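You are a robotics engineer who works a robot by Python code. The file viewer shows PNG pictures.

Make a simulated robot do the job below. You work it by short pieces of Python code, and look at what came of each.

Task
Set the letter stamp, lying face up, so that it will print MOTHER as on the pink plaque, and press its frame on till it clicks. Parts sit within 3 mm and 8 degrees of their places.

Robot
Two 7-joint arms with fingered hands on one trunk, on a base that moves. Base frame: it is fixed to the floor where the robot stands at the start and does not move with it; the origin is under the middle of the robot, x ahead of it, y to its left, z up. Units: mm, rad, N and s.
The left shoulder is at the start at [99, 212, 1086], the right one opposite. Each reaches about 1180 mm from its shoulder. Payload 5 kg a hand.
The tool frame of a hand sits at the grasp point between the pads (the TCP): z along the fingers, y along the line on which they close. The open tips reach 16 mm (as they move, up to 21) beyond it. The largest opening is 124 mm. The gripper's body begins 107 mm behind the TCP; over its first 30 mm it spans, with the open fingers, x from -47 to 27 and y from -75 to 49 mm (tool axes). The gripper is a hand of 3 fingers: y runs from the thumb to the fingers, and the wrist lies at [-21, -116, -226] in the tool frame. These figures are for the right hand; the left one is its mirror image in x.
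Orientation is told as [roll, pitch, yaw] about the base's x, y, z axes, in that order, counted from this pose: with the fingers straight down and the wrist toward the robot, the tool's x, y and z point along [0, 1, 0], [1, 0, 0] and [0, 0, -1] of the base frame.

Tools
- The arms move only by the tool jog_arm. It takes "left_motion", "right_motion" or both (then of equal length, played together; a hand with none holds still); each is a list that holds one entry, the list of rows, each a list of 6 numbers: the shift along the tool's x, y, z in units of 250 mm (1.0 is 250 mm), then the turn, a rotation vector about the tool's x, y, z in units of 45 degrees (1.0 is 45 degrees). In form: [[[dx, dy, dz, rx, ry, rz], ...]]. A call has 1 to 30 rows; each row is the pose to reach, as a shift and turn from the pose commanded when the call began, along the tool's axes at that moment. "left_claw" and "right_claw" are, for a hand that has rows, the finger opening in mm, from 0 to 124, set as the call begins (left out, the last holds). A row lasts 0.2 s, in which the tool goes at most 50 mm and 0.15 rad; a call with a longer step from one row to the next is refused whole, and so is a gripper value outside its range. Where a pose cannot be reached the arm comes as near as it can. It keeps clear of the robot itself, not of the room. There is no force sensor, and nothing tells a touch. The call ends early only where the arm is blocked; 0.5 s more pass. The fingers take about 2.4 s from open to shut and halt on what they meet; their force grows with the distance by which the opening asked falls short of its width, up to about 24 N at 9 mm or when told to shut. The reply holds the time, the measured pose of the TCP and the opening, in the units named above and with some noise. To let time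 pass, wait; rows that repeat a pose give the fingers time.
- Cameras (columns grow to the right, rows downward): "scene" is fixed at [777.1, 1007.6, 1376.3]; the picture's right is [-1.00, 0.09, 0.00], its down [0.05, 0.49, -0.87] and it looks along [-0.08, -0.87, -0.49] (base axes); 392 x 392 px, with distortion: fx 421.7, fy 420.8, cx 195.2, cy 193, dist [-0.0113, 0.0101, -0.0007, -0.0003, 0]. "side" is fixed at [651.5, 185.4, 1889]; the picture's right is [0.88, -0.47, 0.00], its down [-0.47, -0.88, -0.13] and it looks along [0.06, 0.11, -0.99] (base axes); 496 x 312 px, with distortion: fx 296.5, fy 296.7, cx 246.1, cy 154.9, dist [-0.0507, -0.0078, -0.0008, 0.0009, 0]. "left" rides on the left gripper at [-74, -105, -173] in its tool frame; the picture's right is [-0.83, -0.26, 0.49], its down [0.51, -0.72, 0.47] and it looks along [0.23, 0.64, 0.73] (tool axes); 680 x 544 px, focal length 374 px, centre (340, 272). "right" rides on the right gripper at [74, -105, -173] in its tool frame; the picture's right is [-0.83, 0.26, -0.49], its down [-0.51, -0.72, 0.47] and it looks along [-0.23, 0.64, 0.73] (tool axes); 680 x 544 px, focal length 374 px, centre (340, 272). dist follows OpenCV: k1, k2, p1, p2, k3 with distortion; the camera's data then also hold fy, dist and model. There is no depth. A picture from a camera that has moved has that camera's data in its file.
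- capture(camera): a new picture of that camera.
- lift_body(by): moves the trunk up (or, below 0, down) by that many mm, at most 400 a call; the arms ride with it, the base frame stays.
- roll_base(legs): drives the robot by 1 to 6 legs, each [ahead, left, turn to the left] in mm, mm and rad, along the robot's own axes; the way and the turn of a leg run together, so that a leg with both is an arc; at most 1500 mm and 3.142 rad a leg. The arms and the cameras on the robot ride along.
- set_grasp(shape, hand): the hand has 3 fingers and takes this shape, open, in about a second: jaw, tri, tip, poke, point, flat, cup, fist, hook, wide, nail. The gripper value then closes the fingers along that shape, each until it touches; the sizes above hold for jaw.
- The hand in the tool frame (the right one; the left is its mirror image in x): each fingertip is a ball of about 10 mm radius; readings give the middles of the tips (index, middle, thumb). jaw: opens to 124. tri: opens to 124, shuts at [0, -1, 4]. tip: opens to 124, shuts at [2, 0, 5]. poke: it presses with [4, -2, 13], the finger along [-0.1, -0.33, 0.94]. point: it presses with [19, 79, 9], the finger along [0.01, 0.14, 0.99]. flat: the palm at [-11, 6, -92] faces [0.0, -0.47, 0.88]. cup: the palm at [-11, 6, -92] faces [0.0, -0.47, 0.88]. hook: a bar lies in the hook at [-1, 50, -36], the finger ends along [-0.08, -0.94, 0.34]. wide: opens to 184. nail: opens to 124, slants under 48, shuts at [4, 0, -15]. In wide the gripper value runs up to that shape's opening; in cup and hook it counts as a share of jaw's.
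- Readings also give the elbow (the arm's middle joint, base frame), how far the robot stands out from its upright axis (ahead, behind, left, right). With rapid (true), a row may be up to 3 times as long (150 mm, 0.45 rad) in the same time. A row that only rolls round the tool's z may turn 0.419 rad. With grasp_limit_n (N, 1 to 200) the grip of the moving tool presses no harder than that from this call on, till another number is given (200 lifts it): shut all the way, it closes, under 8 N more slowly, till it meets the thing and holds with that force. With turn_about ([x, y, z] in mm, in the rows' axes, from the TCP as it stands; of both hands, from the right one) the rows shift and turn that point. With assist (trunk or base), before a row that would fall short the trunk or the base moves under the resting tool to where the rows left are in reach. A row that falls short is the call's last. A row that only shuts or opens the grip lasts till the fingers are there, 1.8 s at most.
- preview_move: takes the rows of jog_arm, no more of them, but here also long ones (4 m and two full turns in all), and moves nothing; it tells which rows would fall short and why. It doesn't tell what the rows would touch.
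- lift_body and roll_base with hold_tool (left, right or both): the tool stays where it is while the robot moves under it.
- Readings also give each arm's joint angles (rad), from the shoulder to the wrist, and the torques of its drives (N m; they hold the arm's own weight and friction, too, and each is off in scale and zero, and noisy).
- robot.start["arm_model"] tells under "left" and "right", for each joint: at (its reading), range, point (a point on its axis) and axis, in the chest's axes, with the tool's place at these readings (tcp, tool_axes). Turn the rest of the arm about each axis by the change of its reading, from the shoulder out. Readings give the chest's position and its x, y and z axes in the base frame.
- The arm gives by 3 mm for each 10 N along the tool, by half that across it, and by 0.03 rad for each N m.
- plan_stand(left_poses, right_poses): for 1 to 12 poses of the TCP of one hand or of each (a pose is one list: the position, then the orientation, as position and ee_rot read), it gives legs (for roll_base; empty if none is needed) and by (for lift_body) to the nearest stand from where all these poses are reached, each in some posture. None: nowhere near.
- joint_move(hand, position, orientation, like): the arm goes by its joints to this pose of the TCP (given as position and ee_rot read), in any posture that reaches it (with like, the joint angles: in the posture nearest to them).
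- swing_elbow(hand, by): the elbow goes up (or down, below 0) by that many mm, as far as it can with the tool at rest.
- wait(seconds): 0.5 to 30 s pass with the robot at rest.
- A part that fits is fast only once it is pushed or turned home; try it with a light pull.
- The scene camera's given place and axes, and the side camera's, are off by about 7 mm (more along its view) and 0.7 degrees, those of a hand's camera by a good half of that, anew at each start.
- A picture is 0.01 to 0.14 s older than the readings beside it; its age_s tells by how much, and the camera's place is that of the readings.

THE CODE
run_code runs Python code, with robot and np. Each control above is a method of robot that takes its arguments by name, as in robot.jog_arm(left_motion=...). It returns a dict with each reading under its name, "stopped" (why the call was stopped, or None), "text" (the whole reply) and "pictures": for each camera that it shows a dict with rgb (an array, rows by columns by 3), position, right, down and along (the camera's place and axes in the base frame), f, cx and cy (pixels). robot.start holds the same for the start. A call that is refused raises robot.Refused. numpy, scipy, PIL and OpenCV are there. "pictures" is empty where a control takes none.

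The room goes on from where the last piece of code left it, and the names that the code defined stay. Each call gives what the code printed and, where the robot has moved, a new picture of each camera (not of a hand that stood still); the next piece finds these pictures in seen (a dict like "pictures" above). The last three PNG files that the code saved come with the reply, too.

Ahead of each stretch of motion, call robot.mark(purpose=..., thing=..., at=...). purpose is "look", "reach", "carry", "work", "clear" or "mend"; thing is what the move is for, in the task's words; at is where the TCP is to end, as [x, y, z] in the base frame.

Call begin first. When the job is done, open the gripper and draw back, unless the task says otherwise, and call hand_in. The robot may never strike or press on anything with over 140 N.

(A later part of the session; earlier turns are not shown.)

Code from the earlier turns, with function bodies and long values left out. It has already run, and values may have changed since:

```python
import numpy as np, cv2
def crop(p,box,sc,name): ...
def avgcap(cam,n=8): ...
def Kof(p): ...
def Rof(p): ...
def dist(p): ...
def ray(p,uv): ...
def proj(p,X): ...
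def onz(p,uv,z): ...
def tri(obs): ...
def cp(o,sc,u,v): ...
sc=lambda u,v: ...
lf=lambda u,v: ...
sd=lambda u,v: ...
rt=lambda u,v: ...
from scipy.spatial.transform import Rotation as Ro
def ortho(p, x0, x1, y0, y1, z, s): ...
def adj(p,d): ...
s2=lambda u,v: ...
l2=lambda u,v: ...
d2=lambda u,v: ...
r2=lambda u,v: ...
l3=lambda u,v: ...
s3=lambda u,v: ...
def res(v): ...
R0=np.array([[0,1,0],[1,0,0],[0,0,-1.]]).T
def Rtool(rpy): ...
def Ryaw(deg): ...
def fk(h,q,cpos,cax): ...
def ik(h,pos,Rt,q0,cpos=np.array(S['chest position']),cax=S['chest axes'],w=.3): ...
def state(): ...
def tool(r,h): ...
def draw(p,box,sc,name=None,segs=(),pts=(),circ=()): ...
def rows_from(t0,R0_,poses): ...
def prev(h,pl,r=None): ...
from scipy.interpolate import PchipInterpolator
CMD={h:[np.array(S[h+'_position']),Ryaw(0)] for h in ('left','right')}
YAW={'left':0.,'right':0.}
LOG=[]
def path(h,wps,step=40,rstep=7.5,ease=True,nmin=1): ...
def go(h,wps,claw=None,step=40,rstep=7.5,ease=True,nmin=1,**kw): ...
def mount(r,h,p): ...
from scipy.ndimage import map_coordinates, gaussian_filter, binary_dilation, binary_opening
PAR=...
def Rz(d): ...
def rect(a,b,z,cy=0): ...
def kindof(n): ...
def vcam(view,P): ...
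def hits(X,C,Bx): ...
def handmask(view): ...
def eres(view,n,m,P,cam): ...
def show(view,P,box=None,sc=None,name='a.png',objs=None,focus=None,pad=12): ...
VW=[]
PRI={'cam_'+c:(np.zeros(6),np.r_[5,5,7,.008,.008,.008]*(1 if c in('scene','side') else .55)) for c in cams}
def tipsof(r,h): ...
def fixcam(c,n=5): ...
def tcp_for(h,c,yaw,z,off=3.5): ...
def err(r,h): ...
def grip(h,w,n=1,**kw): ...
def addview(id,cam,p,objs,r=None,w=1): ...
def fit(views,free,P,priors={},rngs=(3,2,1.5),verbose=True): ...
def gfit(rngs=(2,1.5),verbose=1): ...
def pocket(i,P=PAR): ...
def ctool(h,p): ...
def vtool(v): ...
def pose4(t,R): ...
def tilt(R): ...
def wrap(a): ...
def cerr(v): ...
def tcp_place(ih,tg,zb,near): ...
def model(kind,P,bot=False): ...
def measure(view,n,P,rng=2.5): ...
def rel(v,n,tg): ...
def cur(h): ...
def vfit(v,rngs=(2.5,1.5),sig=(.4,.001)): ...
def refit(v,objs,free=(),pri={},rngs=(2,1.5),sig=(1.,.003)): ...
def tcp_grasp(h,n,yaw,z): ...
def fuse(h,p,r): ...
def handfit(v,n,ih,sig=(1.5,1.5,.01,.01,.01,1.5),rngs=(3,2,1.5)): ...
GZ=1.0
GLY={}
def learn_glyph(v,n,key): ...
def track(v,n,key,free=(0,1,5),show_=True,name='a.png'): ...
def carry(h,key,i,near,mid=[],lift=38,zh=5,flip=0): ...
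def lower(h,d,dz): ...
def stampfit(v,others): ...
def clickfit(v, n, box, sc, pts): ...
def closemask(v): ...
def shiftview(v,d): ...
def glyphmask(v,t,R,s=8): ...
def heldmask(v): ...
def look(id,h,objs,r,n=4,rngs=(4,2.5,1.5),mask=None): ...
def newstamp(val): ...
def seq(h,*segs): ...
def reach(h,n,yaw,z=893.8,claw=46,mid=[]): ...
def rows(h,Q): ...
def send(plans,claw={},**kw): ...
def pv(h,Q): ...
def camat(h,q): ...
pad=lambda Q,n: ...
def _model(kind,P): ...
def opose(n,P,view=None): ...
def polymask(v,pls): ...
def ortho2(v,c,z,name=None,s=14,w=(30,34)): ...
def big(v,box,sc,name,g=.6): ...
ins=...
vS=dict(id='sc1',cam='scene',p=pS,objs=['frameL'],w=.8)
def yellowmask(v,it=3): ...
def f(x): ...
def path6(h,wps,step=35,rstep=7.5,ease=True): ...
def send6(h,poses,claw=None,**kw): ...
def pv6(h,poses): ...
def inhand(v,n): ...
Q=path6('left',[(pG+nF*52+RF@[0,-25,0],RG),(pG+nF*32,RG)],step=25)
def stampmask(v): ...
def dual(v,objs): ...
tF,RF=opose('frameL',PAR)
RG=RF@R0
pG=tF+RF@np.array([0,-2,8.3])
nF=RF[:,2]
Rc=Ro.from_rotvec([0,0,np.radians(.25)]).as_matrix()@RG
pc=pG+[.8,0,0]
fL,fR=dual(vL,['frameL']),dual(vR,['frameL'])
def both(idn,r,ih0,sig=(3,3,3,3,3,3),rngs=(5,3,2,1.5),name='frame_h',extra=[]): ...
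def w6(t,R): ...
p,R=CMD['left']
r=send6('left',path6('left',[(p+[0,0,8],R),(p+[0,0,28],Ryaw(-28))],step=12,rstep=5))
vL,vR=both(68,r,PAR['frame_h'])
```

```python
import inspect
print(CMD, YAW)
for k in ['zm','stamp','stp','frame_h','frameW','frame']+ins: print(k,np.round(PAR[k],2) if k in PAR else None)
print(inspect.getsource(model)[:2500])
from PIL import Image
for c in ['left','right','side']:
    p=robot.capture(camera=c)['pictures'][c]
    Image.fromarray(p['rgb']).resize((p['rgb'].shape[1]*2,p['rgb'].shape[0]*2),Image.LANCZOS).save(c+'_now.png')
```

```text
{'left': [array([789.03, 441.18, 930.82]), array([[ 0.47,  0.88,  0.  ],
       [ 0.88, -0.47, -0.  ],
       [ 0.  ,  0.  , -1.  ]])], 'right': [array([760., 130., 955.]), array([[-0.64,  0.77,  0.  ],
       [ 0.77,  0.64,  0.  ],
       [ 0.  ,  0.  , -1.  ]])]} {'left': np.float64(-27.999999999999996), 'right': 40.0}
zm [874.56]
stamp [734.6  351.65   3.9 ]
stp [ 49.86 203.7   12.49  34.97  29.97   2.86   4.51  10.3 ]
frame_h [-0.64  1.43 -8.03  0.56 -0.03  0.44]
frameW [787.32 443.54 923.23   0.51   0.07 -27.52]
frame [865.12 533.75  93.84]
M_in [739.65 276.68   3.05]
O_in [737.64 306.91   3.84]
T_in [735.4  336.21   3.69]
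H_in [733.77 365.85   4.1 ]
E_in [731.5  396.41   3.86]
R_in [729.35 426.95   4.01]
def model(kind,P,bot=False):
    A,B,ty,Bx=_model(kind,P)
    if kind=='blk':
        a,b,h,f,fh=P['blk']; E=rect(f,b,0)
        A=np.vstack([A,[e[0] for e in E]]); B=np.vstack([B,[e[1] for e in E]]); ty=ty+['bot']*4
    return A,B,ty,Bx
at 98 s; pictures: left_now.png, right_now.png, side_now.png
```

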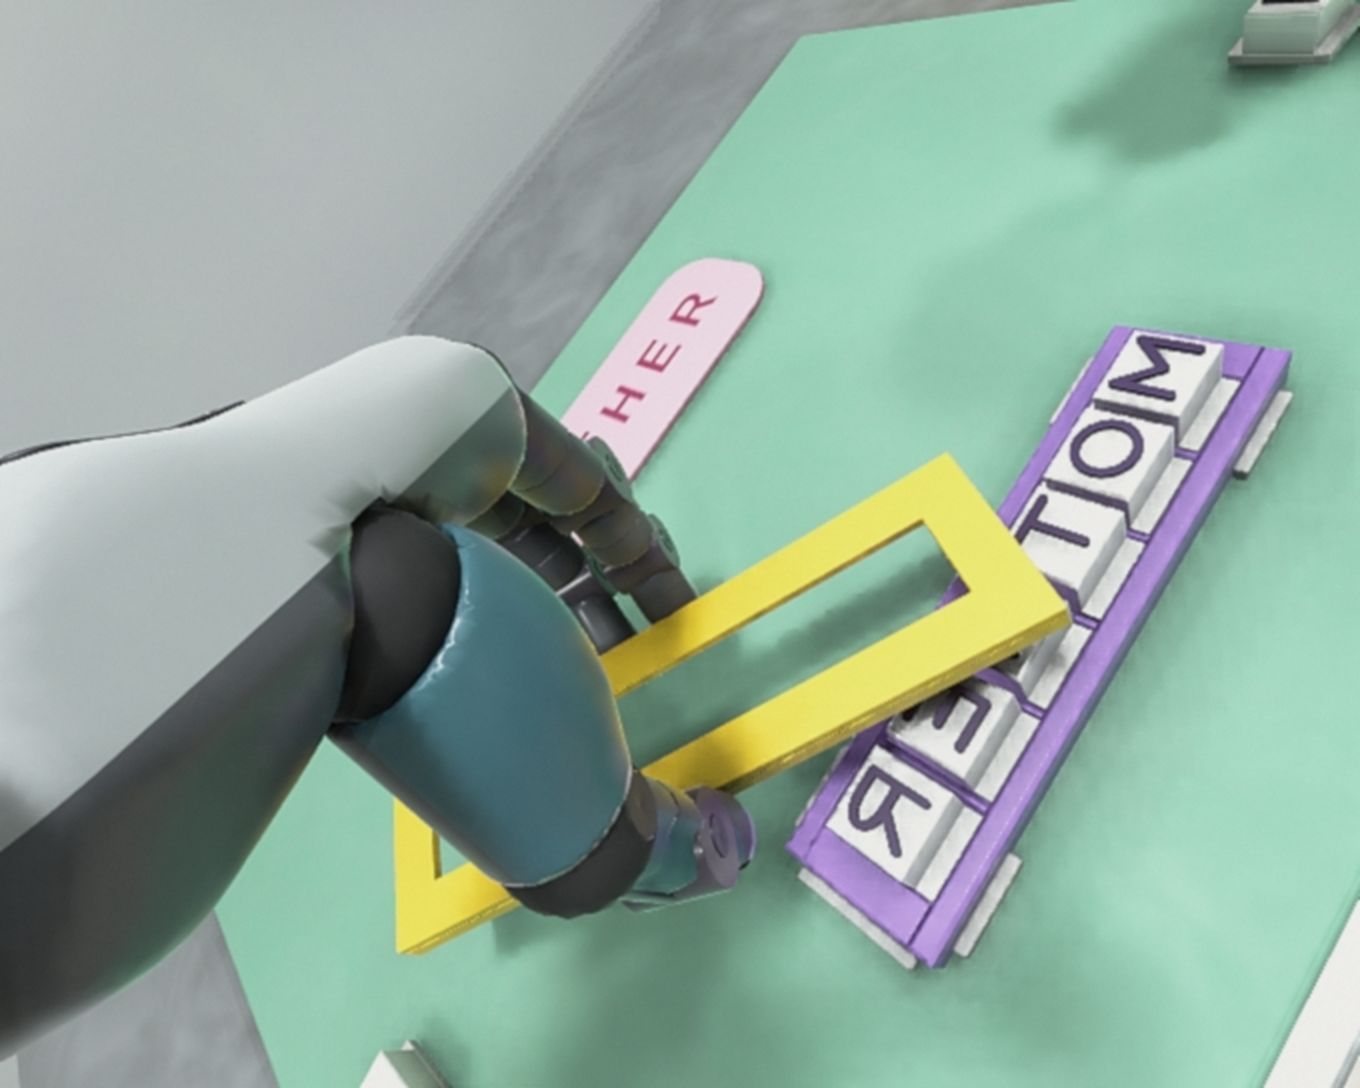

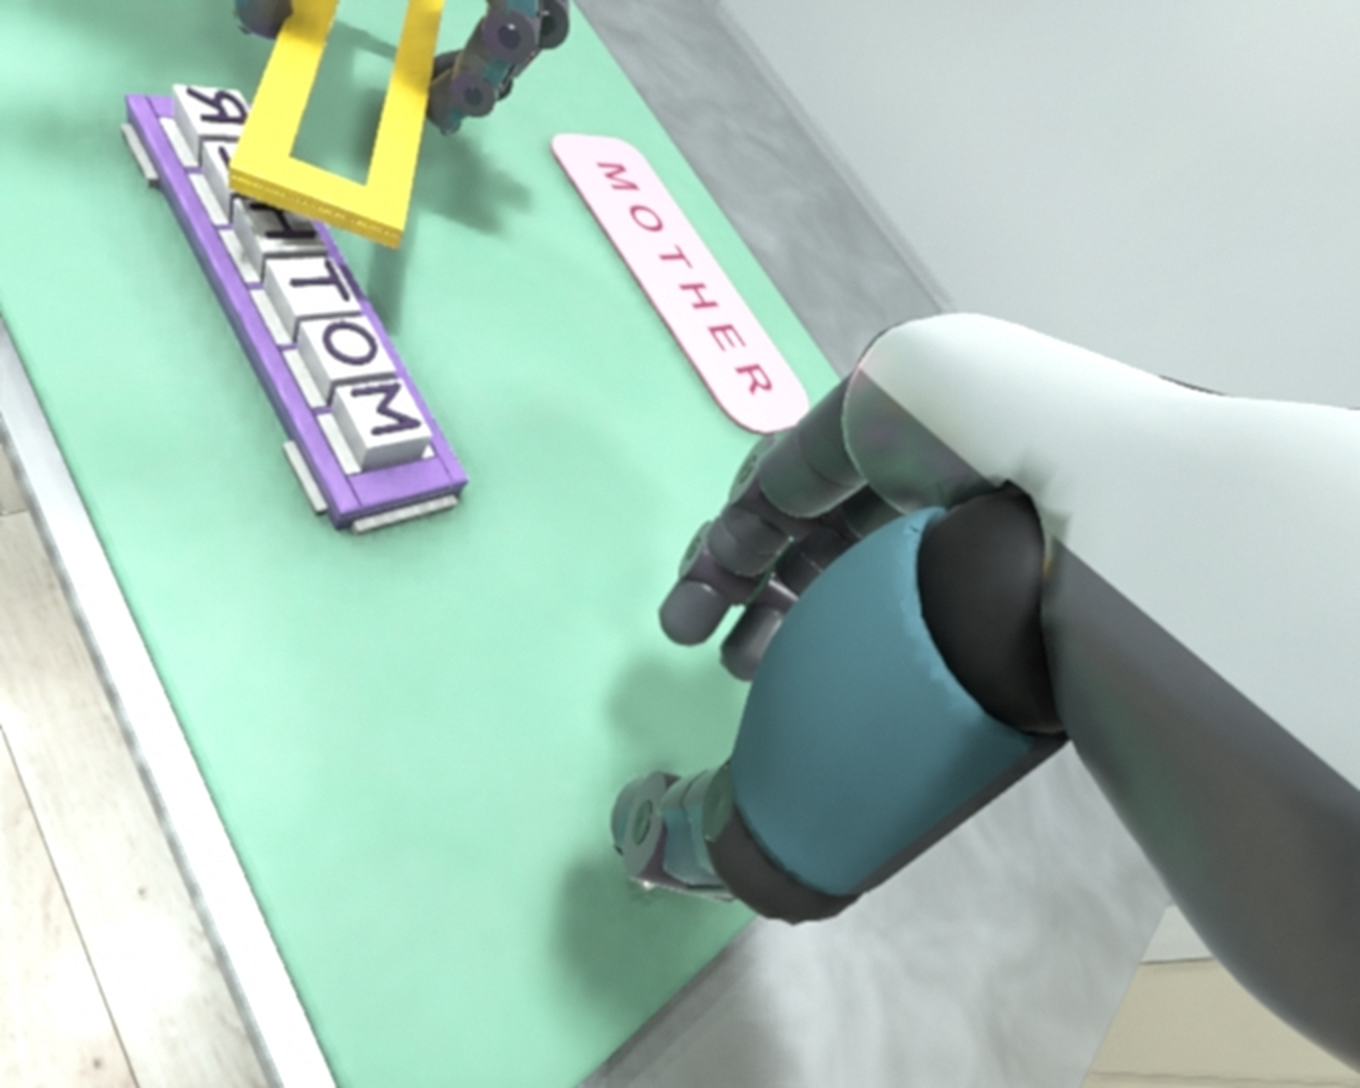

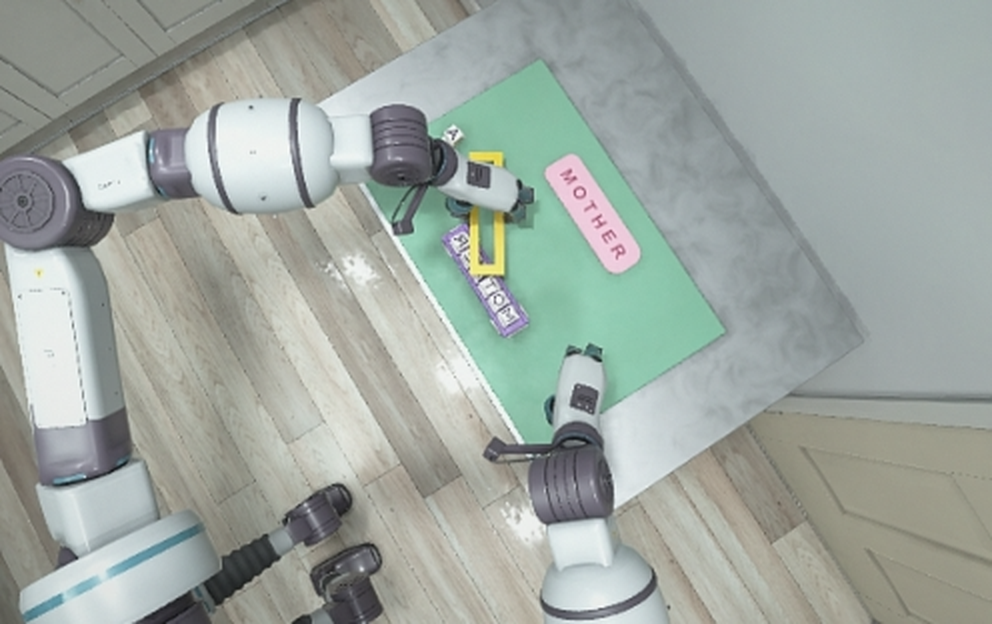

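```python
zm=PAR['zm'][0]
def hand_for(fw,ih):
    Rf=Ro.from_euler('xyz',fw[3:],degrees=True).as_matrix(); Ri=Ro.from_euler('xyz',ih[3:],degrees=True).as_matrix()
    U=Rf@Ri.T; return np.array(fw[:3])-U@ih[:3], U@R0
ih=PAR['frame_h'].copy()
tg=PAR['stamp']
pA,RA=hand_for([tg[0]-0.2,tg[1],zm+27.5,0,0,3.85],ih)
pA=pA+np.array([0.6,0,0])
pB=pA.copy(); pB[2]=929; pB[:2]+= (CMD['left'][0][:2]-pA[:2])*0.04
RB=(Ro.from_rotvec(Ro.from_matrix(RA@CMD['left'][1].T).as_rotvec()*0.97).as_matrix())@CMD['left'][1]
poses=path6('left',[(pB,RB),(pA,RA)],step=20,rstep=6)
for p,R in poses: print(p.round(1),Ro.from_matrix(R@R0.T).as_euler('xyz',degrees=True).round(2))
print(robot.preview_move(left_motion=[rows_from(*CMD['left'],poses)])['text'])
```

```text
[784.3 433.1 930.8] [ -0.05  -0.01 -25.11]
[775.7 418.5 930.8] [ -0.15  -0.02 -19.85]
[767.1 403.8 930.7] [ -0.24  -0.03 -14.59]
[758.4 389.  930.6] [-0.33 -0.02 -9.33]
[749.6 374.  930.3] [-0.43 -0.01 -4.07]
[740.7 358.9 929.6] [-0.52  0.01  1.  ]
[736.2 351.1 917.9] [-0.56  0.03  3.25]
[735.7 350.3 910.1] [-0.56  0.03  3.41]
every row is in reach
left fingertips at the last pose, as now bent (base frame): [[770.0, 343.0, 904.0], [770.0, 369.0, 904.0], [698.0, 348.0, 905.0]]
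at 98 s; pictures: scene, side
```

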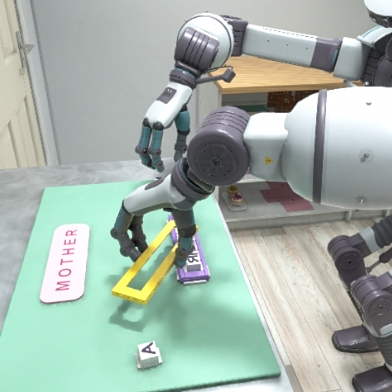

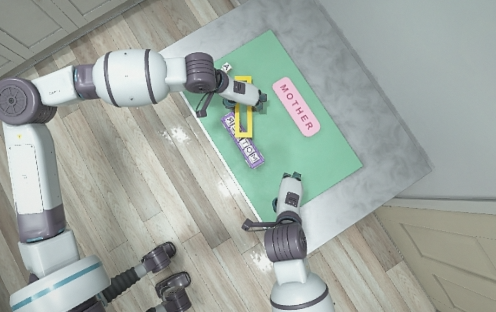

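```python
robot.mark(purpose='carry',thing='frame',at=[735.5,350.3,891.0])
r=send6('left',poses)
vL,vR=both(70,r,ih)
print('rel',rel(vL,'frameW',PAR['stamp']))
show(vL,PAR,name='a.png',objs=['frameW','stamp'],sc=3); show(vR,PAR,name='b.png',objs=['frameW','stamp'],sc=4)
```

```text
left cmd [735.73 350.33 910.1 ] [-0.56  0.03  3.41] got [735.7, 350.0, 910.1] [-0.46  0.06  3.15] w 51.1 rows 8 t 99.8 stopped None [[-10.0, 34.2, 4.7], [15.7, 35.1, 4.7], [0.1, -37.9, 3.3]]
cerr [-0.23 -0.43 -0.17 -0.24] tilt [-0.5   0.02]
cerr [ 0.48  1.58  2.56 -0.16] tilt [0.07 0.13]
frameW [734.19 351.2  901.84  -0.16   0.2    3.58] +- [0.35 0.17 0.43 0.18 0.31 0.13]
r71 {'stamp': (6, 0.37), 'M_in': (5, 0.92), 'O_in': (2, 0.48), 'T_in': (1, 1.61), 'R_in': (11, 1.16)}
l70 {'frameW': (146, 0.13)}
r71 {'frameW': (133, 0.16)}
in hand [-0.81  1.59 -7.88  0.36  0.15  0.38] cerr [-0.63 -0.6  -0.37 -0.21]
rel [-0.43 -0.41 14.79 -0.16  0.2  -0.32]
at 100 s; pictures: scene, left, side, a.png, b.png
```

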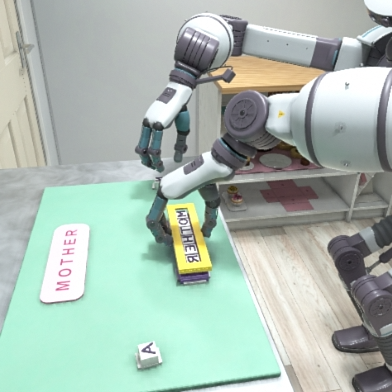

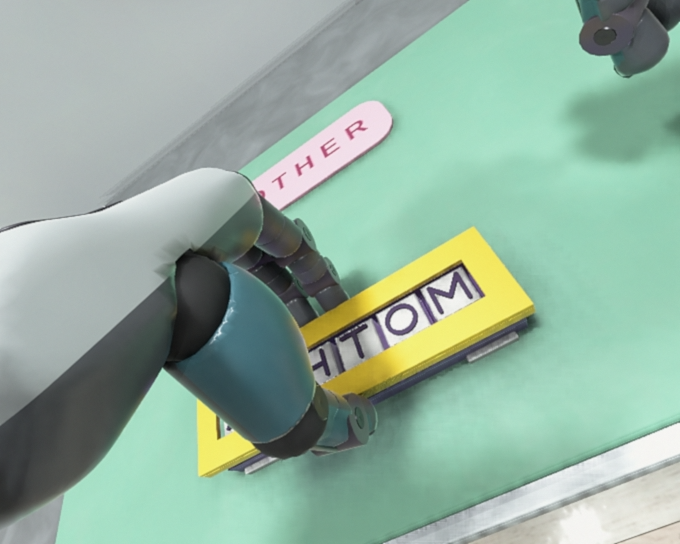

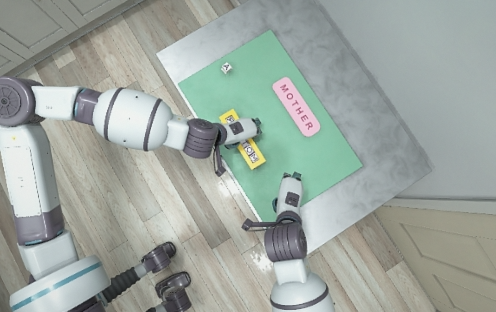

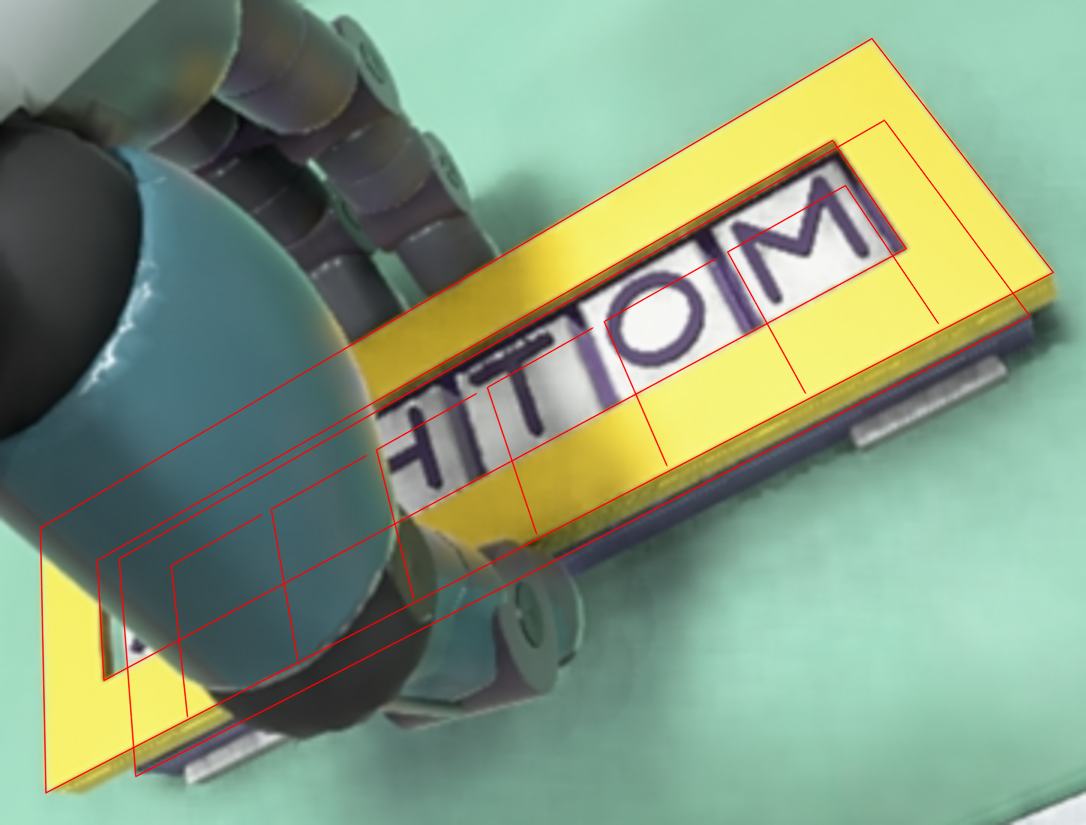

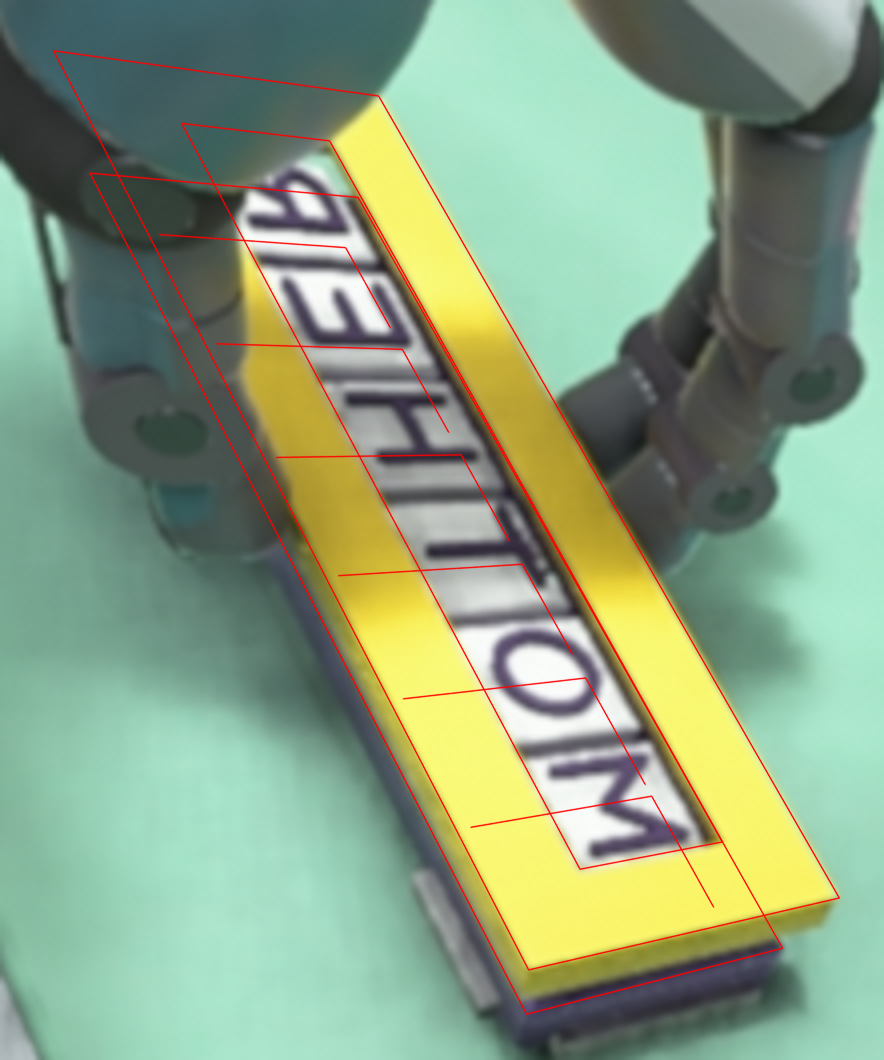

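```python
def orthoS(v,z,s=7,w=(34,112),fw=None,letters=True):
    c=PAR['stamp']; cam=vcam(v,PAR); r_,c_=np.mgrid[-w[0]*s:w[0]*s,-w[1]*s:w[1]*s]
    X=np.c_[-r_.ravel()/s,-c_.ravel()/s,np.zeros(r_.size)]@Rz(c[2]).T+np.r_[c[:2],z]; uv=proj(cam,X).astype(np.float32)
    im=cv2.remap(cam['rgb'],uv[:,0].reshape(r_.shape),uv[:,1].reshape(r_.shape),cv2.INTER_CUBIC).copy()
    def poly(cx,cy,yaw,a,b,col):
        Pp=np.array([[a,b,0],[a,-b,0],[-a,-b,0],[-a,b,0]])/2@Rz(yaw).T+np.r_[cx-c[0],cy-c[1],0]; Pp=Pp@Rz(c[2])
        cv2.polylines(im,[(np.c_[(w[1]-Pp[:,1])*s,(w[0]-Pp[:,0])*s]*16).astype(np.int32)],True,col,1,cv2.LINE_AA,4)
    fw=PAR['frameW'] if fw is None else fw
    poly(fw[0],fw[1],fw[5],PAR['frm'][3],PAR['frm'][4],(255,0,0))
    if letters:
        for n in ins: poly(*PAR[n],24.24,26.19,(0,120,255))
    return im
Image.fromarray(np.vstack([orthoS(vL,zm+28.1),orthoS(vR,zm+28.1)])).save('a.png')
for n in ins:
    fw=PAR['frameW']; d=Rz(fw[5]).T@np.r_[PAR[n][:2]-fw[:2],0]; print(n,d[:2].round(2),PAR[n][2]-fw[5])
print(GLY.keys(), GZ)
for i in ['r67','r69','r71']:
    v=[x for x in (VW.values() if isinstance(VW,dict) else VW) if x['id']==i][0]; cam=vcam(v,PAR); print(i,cam['position'].round(2),cam['along'].round(4), proj(cam,[[947,362,zm],[734,351,zm+28]]).round(2).tolist())
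```

```text
M_in [  0.8  -74.72] -0.5288193386288609
O_in [  0.67 -44.42] 0.2594393742479668
T_in [  0.27 -15.04] 0.11273946333539486
H_in [ 0.49 14.65] 0.5183499334745267
E_in [ 0.13 45.29] 0.28117685046107876
R_in [-0.11 75.9 ] 0.4284697231298189
dict_keys(['M', 'O', 'R', 'E', 'H', 'T']) 1.0
r67 [ 636.69  121.59 1129.73] [ 0.63  0.24 -0.74] [[333.97, 141.28], [148.03, 127.18]]
r69 [ 636.7   121.87 1129.75] [ 0.63  0.24 -0.74] [[334.18, 141.45], [148.28, 127.35]]
r71 [ 637.13  121.78 1129.68] [ 0.64  0.24 -0.73] [[333.44, 141.32], [147.07, 127.21]]
at 100 s; pictures: a.png
```

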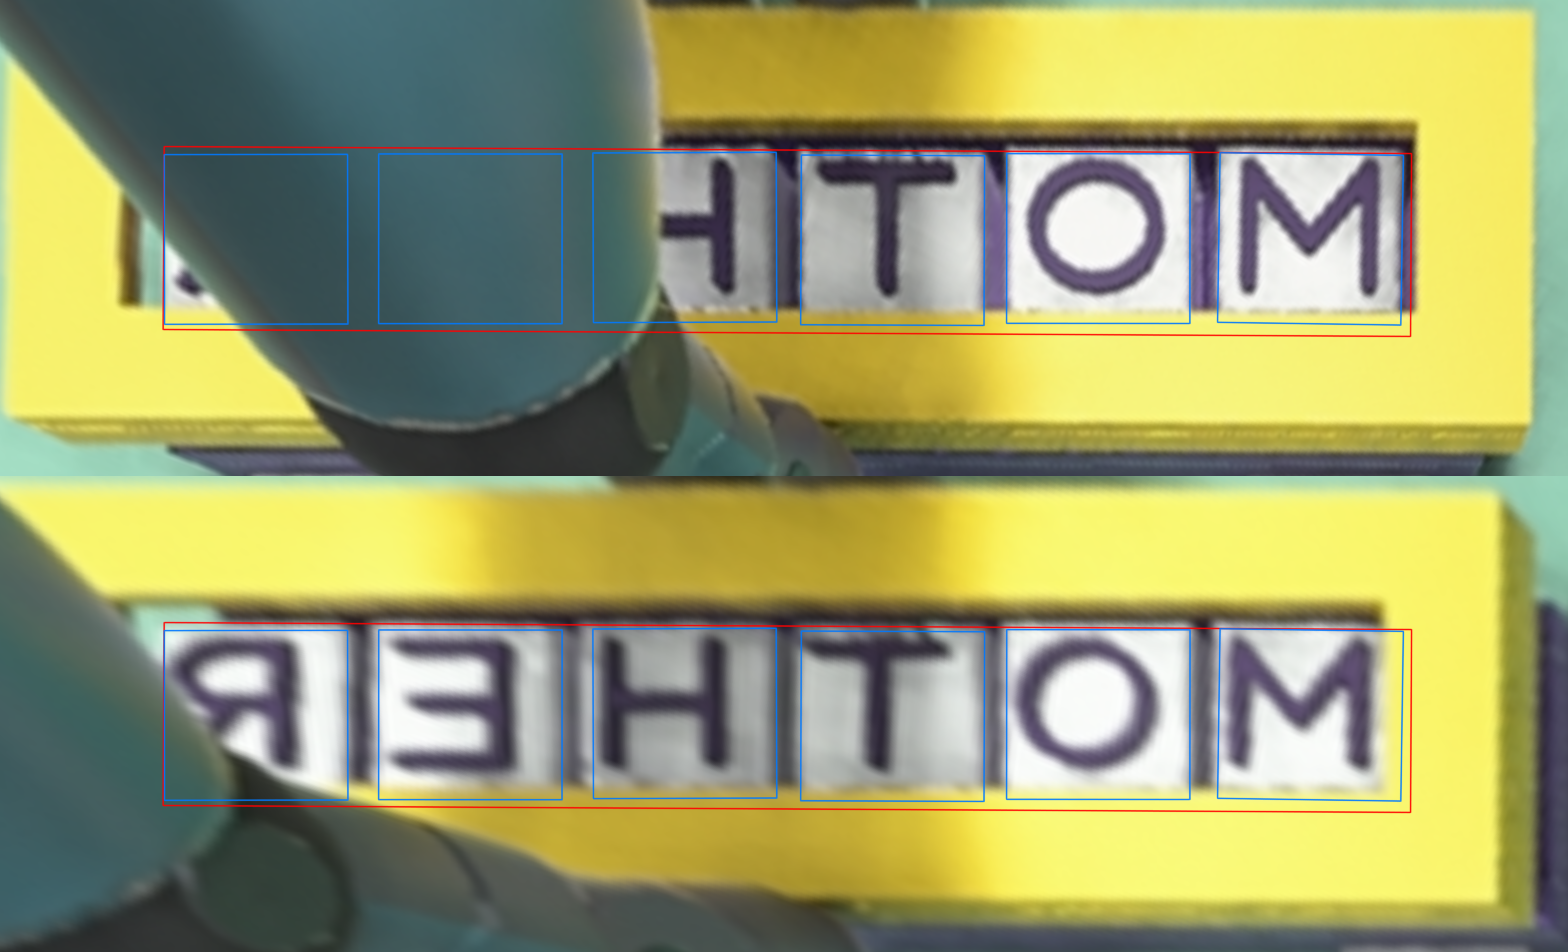

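```python
getv=lambda i:[x for x in (VW.values() if isinstance(VW,dict) else VW) if x['id']==i][0]
def imshift(a,b,box):
    A=cv2.cvtColor(a['p']['rgb'],cv2.COLOR_RGB2GRAY).astype(np.float32)[box[1]:box[3],box[0]:box[2]]; B=cv2.cvtColor(b['p']['rgb'],cv2.COLOR_RGB2GRAY).astype(np.float32)[box[1]:box[3],box[0]:box[2]]
    W=np.eye(2,3,dtype=np.float32); cc,W=cv2.findTransformECC(A,B,W,cv2.MOTION_TRANSLATION,(3,100,1e-6),None,3); return W[:,2].round(2),round(cc,3)
v69=getv('r69')
print('plaque',imshift(v69,vR,(310,100,400,180)),'edge',imshift(v69,vR,(0,300,170,540)),'stops',imshift(v69,vR,(150,252,230,275)))
def tightmask(v,it=1):
    im=v['p']['rgb'].astype(float); y=(im[...,0]>im[...,2]*1.4+10)&(im[...,1]>im[...,2]*1.3+10); y=binary_dilation(binary_opening(y,np.ones((2,2))),iterations=it)
    if v['cam']=='left': heldmask(v); m=v['mask'][0]|y
    else:
        m=handmask(v)[0]|y
    v['mask']=(m,m)
big(vR['p'],(40,20,260,280),4,'a.png') if False else None
```

```text
plaque (array([-0.1 , -0.39], dtype=float32), 0.958) edge (array([ 7.95, 20.29], dtype=float32), 0.854) stops (array([0.53, 1.86], dtype=float32), 0.665)
(v, box, sc, name, g=0.6)
at 100 s; pictures: none, as the robot has not moved
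```

```python
def relfit(vL,vR,verbose=False):
    P=dict(PAR); P={k:np.array(x).copy() for k,x in P.items()}
    a,b=dict(vL),dict(vR)
    for v in (a,b):
        tightmask(v,1); v['objs']=list(ins)
    # mask left hand in right view: darker, non-white things left of the window
    m=b['mask'][0].copy(); cam=vcam(b,P)
    fL,fR=dual(vL,['frameW']),dual(vR,['frameW'])
    pri={**PRI,'frameW':(P['frameW'].copy(),np.full(6,3.))}
    fit([a,b,fL,fR],['frameW','v_'+a['id'],'v_'+b['id']],P,pri,(2.5,2,1.5),verbose=True)
    return P,a,b
P2,a,b=relfit(vL,vR)
print(P2['v_l70']*np.r_[1,1,1,57.3,57.3,57.3],P2['v_r71']*np.r_[1,1,1,57.3,57.3,57.3])
keepP={k:np.array(x).copy() for k,x in PAR.items()}
PAR.update(P2)
Image.fromarray(np.vstack([orthoS(vL,zm+28.1),orthoS(vR,zm+28.1)])).save('a.png')
print('rel',rel(vL,'frameW',PAR['stamp']))
for n in ins:
    fw=PAR['frameW']; d=Rz(fw[5]).T@np.r_[PAR[n][:2]-fw[:2],0]; print(n,d[:2].round(2))
```

```text
frameW [733.91 351.19 901.61  -0.09   0.22   3.64] +- [0.34 0.18 0.44 0.19 0.31 0.13]
r71 {'O_in': (2, 0.08), 'H_in': (1, 0.37), 'E_in': (1, 0.28), 'R_in': (5, 0.37)}
l70 {'frameW': (144, 0.14)}
r71 {'frameW': (133, 0.18)}
[ 0.34  0.41 -0.21 -0.06  0.02 -0.04] [ 0.21 -0.12  0.01  0.01  0.03  0.04]
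rel [-0.72 -0.41 14.56 -0.09  0.22 -0.26]
M_in [  1.   -74.73]
O_in [  0.91 -44.42]
T_in [  0.53 -15.04]
H_in [ 0.79 14.64]
E_in [ 0.46 45.28]
R_in [ 0.25 75.89]
at 100 s; pictures: a.png
```

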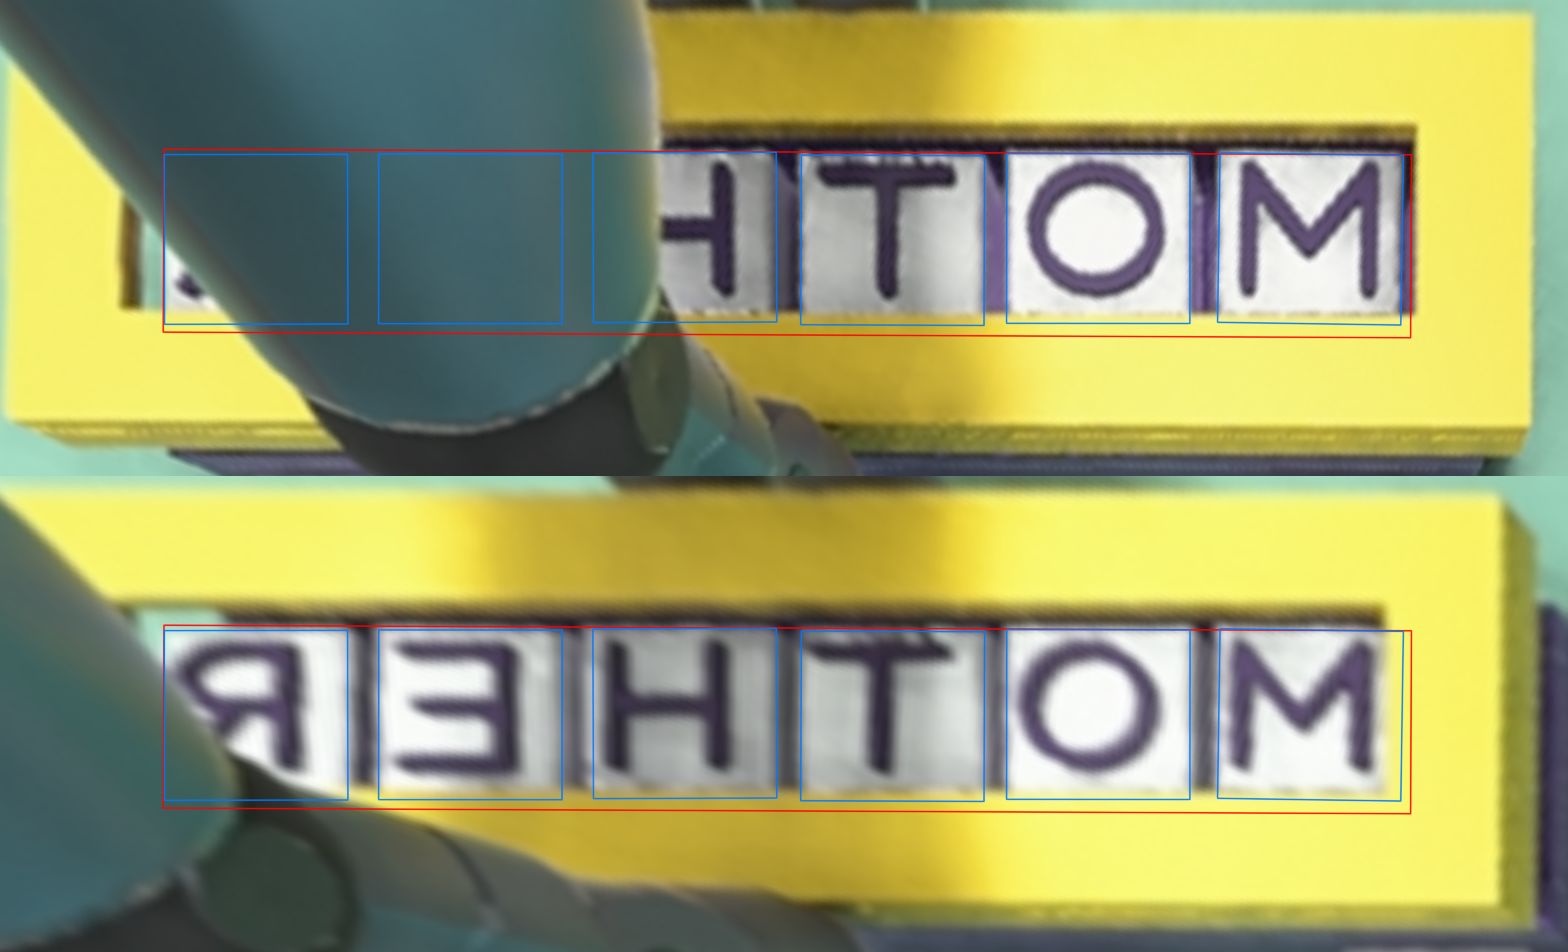

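```python
def nudge(h,d,yaw=0,roll=0,pitch=0,base=None):
    p,R=base or CMD[h]; Rs=Rz(PAR['stamp'][2])
    dR=Rs@Ro.from_euler('xyz',[roll,pitch,yaw],degrees=True).as_matrix()@Rs.T
    return (p+Rs@np.array(d,float),dR@R)
robot.mark(purpose='carry',thing='frame',at=[736.5,351.0,891.0])
poses=[nudge('left',[0.9,0.6,-1.2],0.3),nudge('left',[0.9,0.6,-3.8],0.3),nudge('left',[0.9,0.6,-6.8],0.3)]
r=send6('left',poses)
print(r['left_torques'] if 'left_torques' in r else [k for k in r])
vL,vR=both(72,r,PAR['frame_h'])
P2,a,b=relfit(vL,vR); PAR.update(P2)
Image.fromarray(np.vstack([orthoS(vL,zm+28.1),orthoS(vR,zm+28.1)])).save('a.png')
print('rel',rel(vL,'frameW',PAR['stamp']))
```

```text
left cmd [736.58 350.99 903.3 ] [-0.56  0.03  3.71] got [736.9, 351.5, 903.2] [-0.63  0.06  3.67] w 51.1 rows 3 t 100.9 stopped None [[-10.0, 34.2, 4.7], [15.7, 35.1, 4.7], [0.1, -37.9, 3.3]]
['stopped', 'text', 'clock', 'left_position', 'left_ee_rot', 'left_grip_width', 'left_shape', 'left_fingertips', 'left_joint angles', 'left_joint torques', 'left_elbow', 'right_position', 'right_ee_rot', 'right_grip_width', 'right_shape', 'right_fingertips', 'right_joint angles', 'right_joint torques', 'right_elbow', "left joints allow a turn about the tool's z of", 'trunk travel left (down, up)', 'robot x, y, heading', 'stands out', 'chest position', 'chest axes', 'pictures']
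cerr [-0.56 -0.18  0.27 -0.02] tilt [-0.58  0.03]
cerr [ 0.57  1.43  2.94 -0.16] tilt [0.06 0.11]
frameW [734.77 352.86 895.16  -0.12   0.38   4.05] +- [0.36 0.18 0.46 0.18 0.31 0.13]
r73 {'stamp': (11, 0.92), 'M_in': (9, 0.55), 'O_in': (8, 0.14), 'R_in': (8, 0.56)}
l72 {'frameW': (145, 0.13)}
r73 {'frameW': (130, 0.16)}
in hand [-0.64  1.63 -7.98  0.42  0.3   0.35] cerr [-1.06  0.36 -0.15 -0.  ]
frameW [734.93 352.86 895.12  -0.1    0.39   4.02] +- [0.28 0.18 0.49 0.2  0.31 0.13]
r73 {'M_in': (5, 0.2), 'O_in': (6, 0.29), 'T_in': (1, 1.37), 'H_in': (4, 0.52), 'E_in': (7, 0.26), 'R_in': (2, 0.41)}
l72 {'frameW': (145, 0.15)}
r73 {'frameW': (131, 0.15)}
rel [ 0.41  1.19  8.07 -0.1   0.39  0.12]
at 101 s; pictures: scene, left, side, a.png
```

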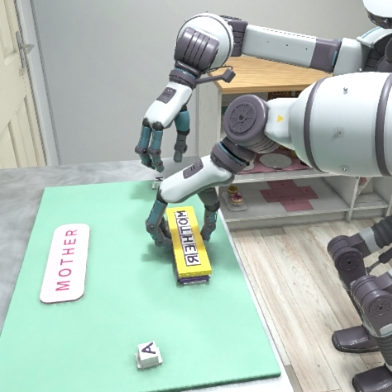

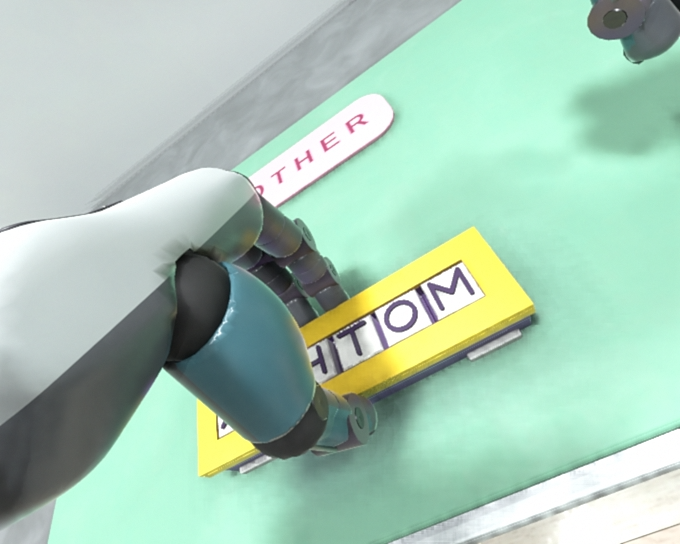

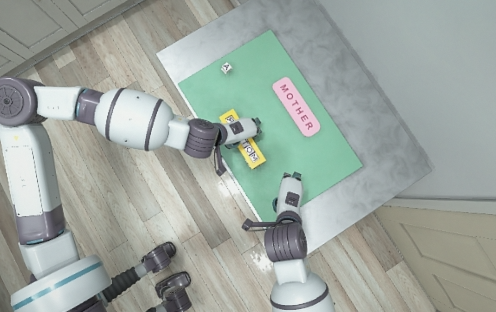

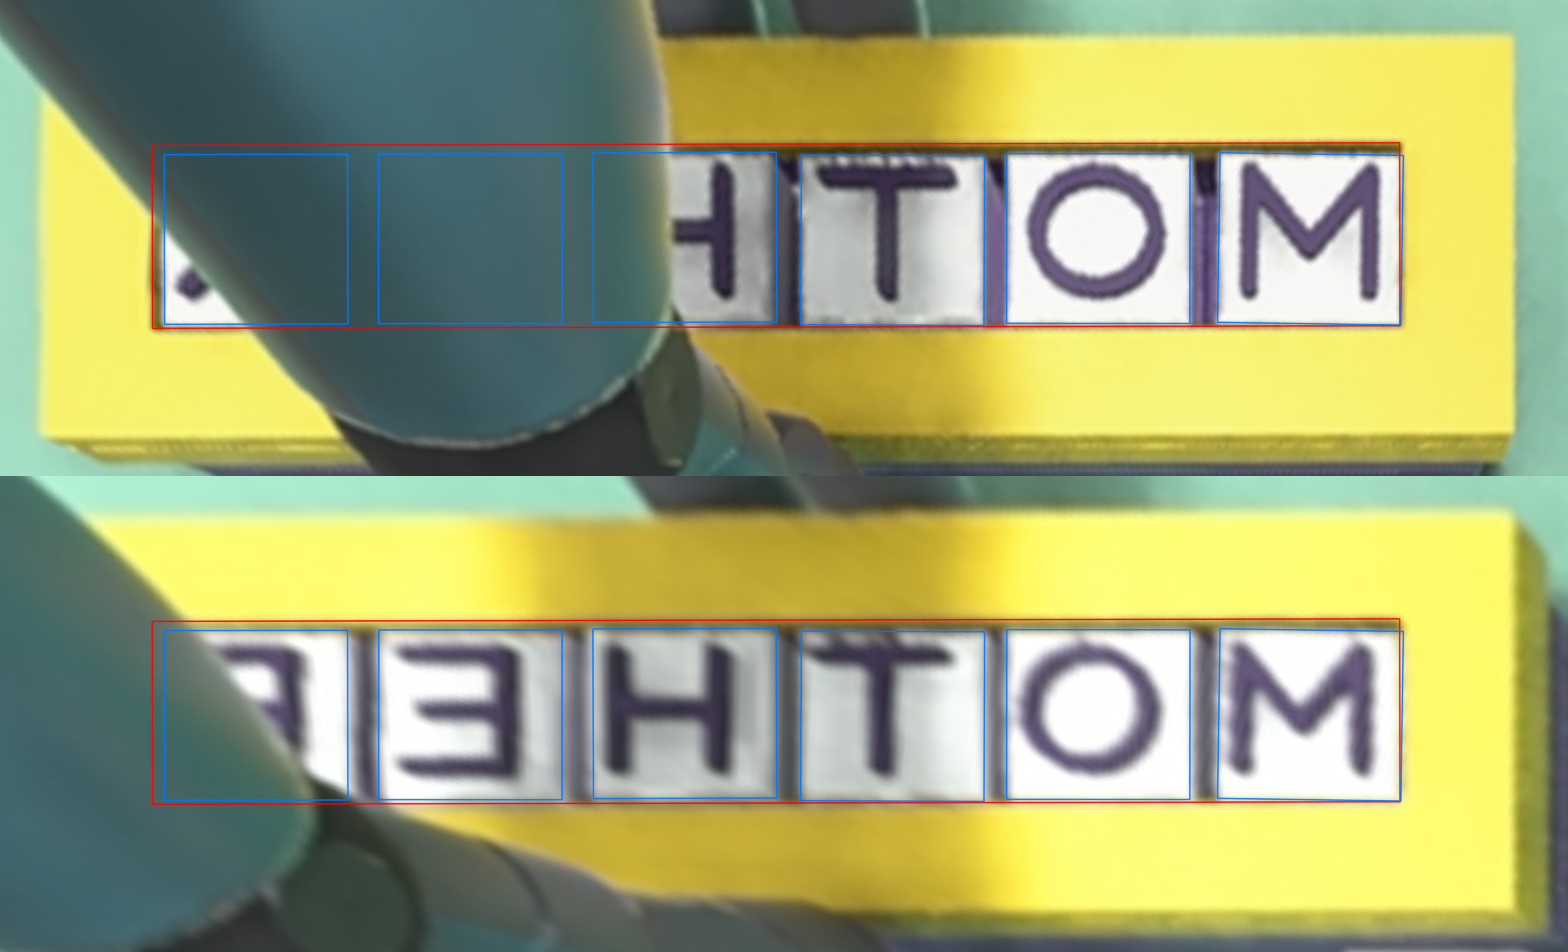

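```python
poses=[nudge('left',[-0.55,-0.9,-3.5],-0.12,0.05,-0.2),nudge('left',[-0.55,-0.9,-7.2],-0.12,0.05,-0.2),nudge('left',[-0.55,-0.9,-10.4],-0.12,0.05,-0.2)]
r=send6('left',poses)
print(LOG[-2]['left_joint torques'],r['left_joint torques'])
vL,vR=both(74,r,PAR['frame_h'])
P2,a,b=relfit(vL,vR); PAR.update(P2)
Image.fromarray(np.vstack([orthoS(vL,zm+28.1),orthoS(vR,zm+28.1)])).save('a.png')
print('rel',rel(vL,'frameW',PAR['stamp']))
show(vR,PAR,name='b.png',objs=['frameW','stamp'],sc=4)
```

```text
left cmd [736.09 350.06 892.9 ] [-0.51 -0.17  3.59] got [735.4, 350.4, 891.8] [-0.63 -0.06  3.67] w 51.1 rows 3 t 101.8 stopped None [[-8.6, 35.2, 5.2], [15.7, 35.1, 4.7], [0.1, -37.9, 3.3]]
[29.73, 21.83, 16.48, -3.45, -0.76, 0.91, 0.13] [28.1, 20.27, 14.61, -1.63, -0.22, 0.27, 0.1]
cerr [-1.4   0.65 -0.56  0.04] tilt [-0.59 -0.02]
cerr [ 0.49  1.29  2.62 -0.16] tilt [0.07 0.12]
frameW [734.53 351.96 885.17   0.01  -0.     3.89] +- [0.26 0.17 0.43 0.17 0.31 0.12]
r75 {'stamp': (8, 0.56), 'M_in': (27, 0.08), 'O_in': (13, 0.1), 'T_in': (3, 0.05), 'R_in': (6, 1.05)}
l74 {'frameW': (121, 0.18)}
r75 {'frameW': (99, 0.15)}
in hand [-0.8   1.64 -7.63  0.6   0.07  0.29] cerr [-0.68  0.39 -0.08  0.01]
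frameW [734.48 351.91 885.26   0.03   0.01   3.89] +- [0.24 0.15 0.41 0.17 0.31 0.12]
r75 {'M_in': (27, 0.06), 'O_in': (19, 0.15), 'T_in': (7, 0.32), 'H_in': (7, 0.36), 'E_in': (13, 0.1)}
l74 {'frameW': (120, 0.17)}
r75 {'frameW': (99, 0.15)}
rel [-0.1   0.27 -1.79  0.03  0.01 -0.  ]
at 102 s; pictures: scene, left, side, a.png, b.png
```

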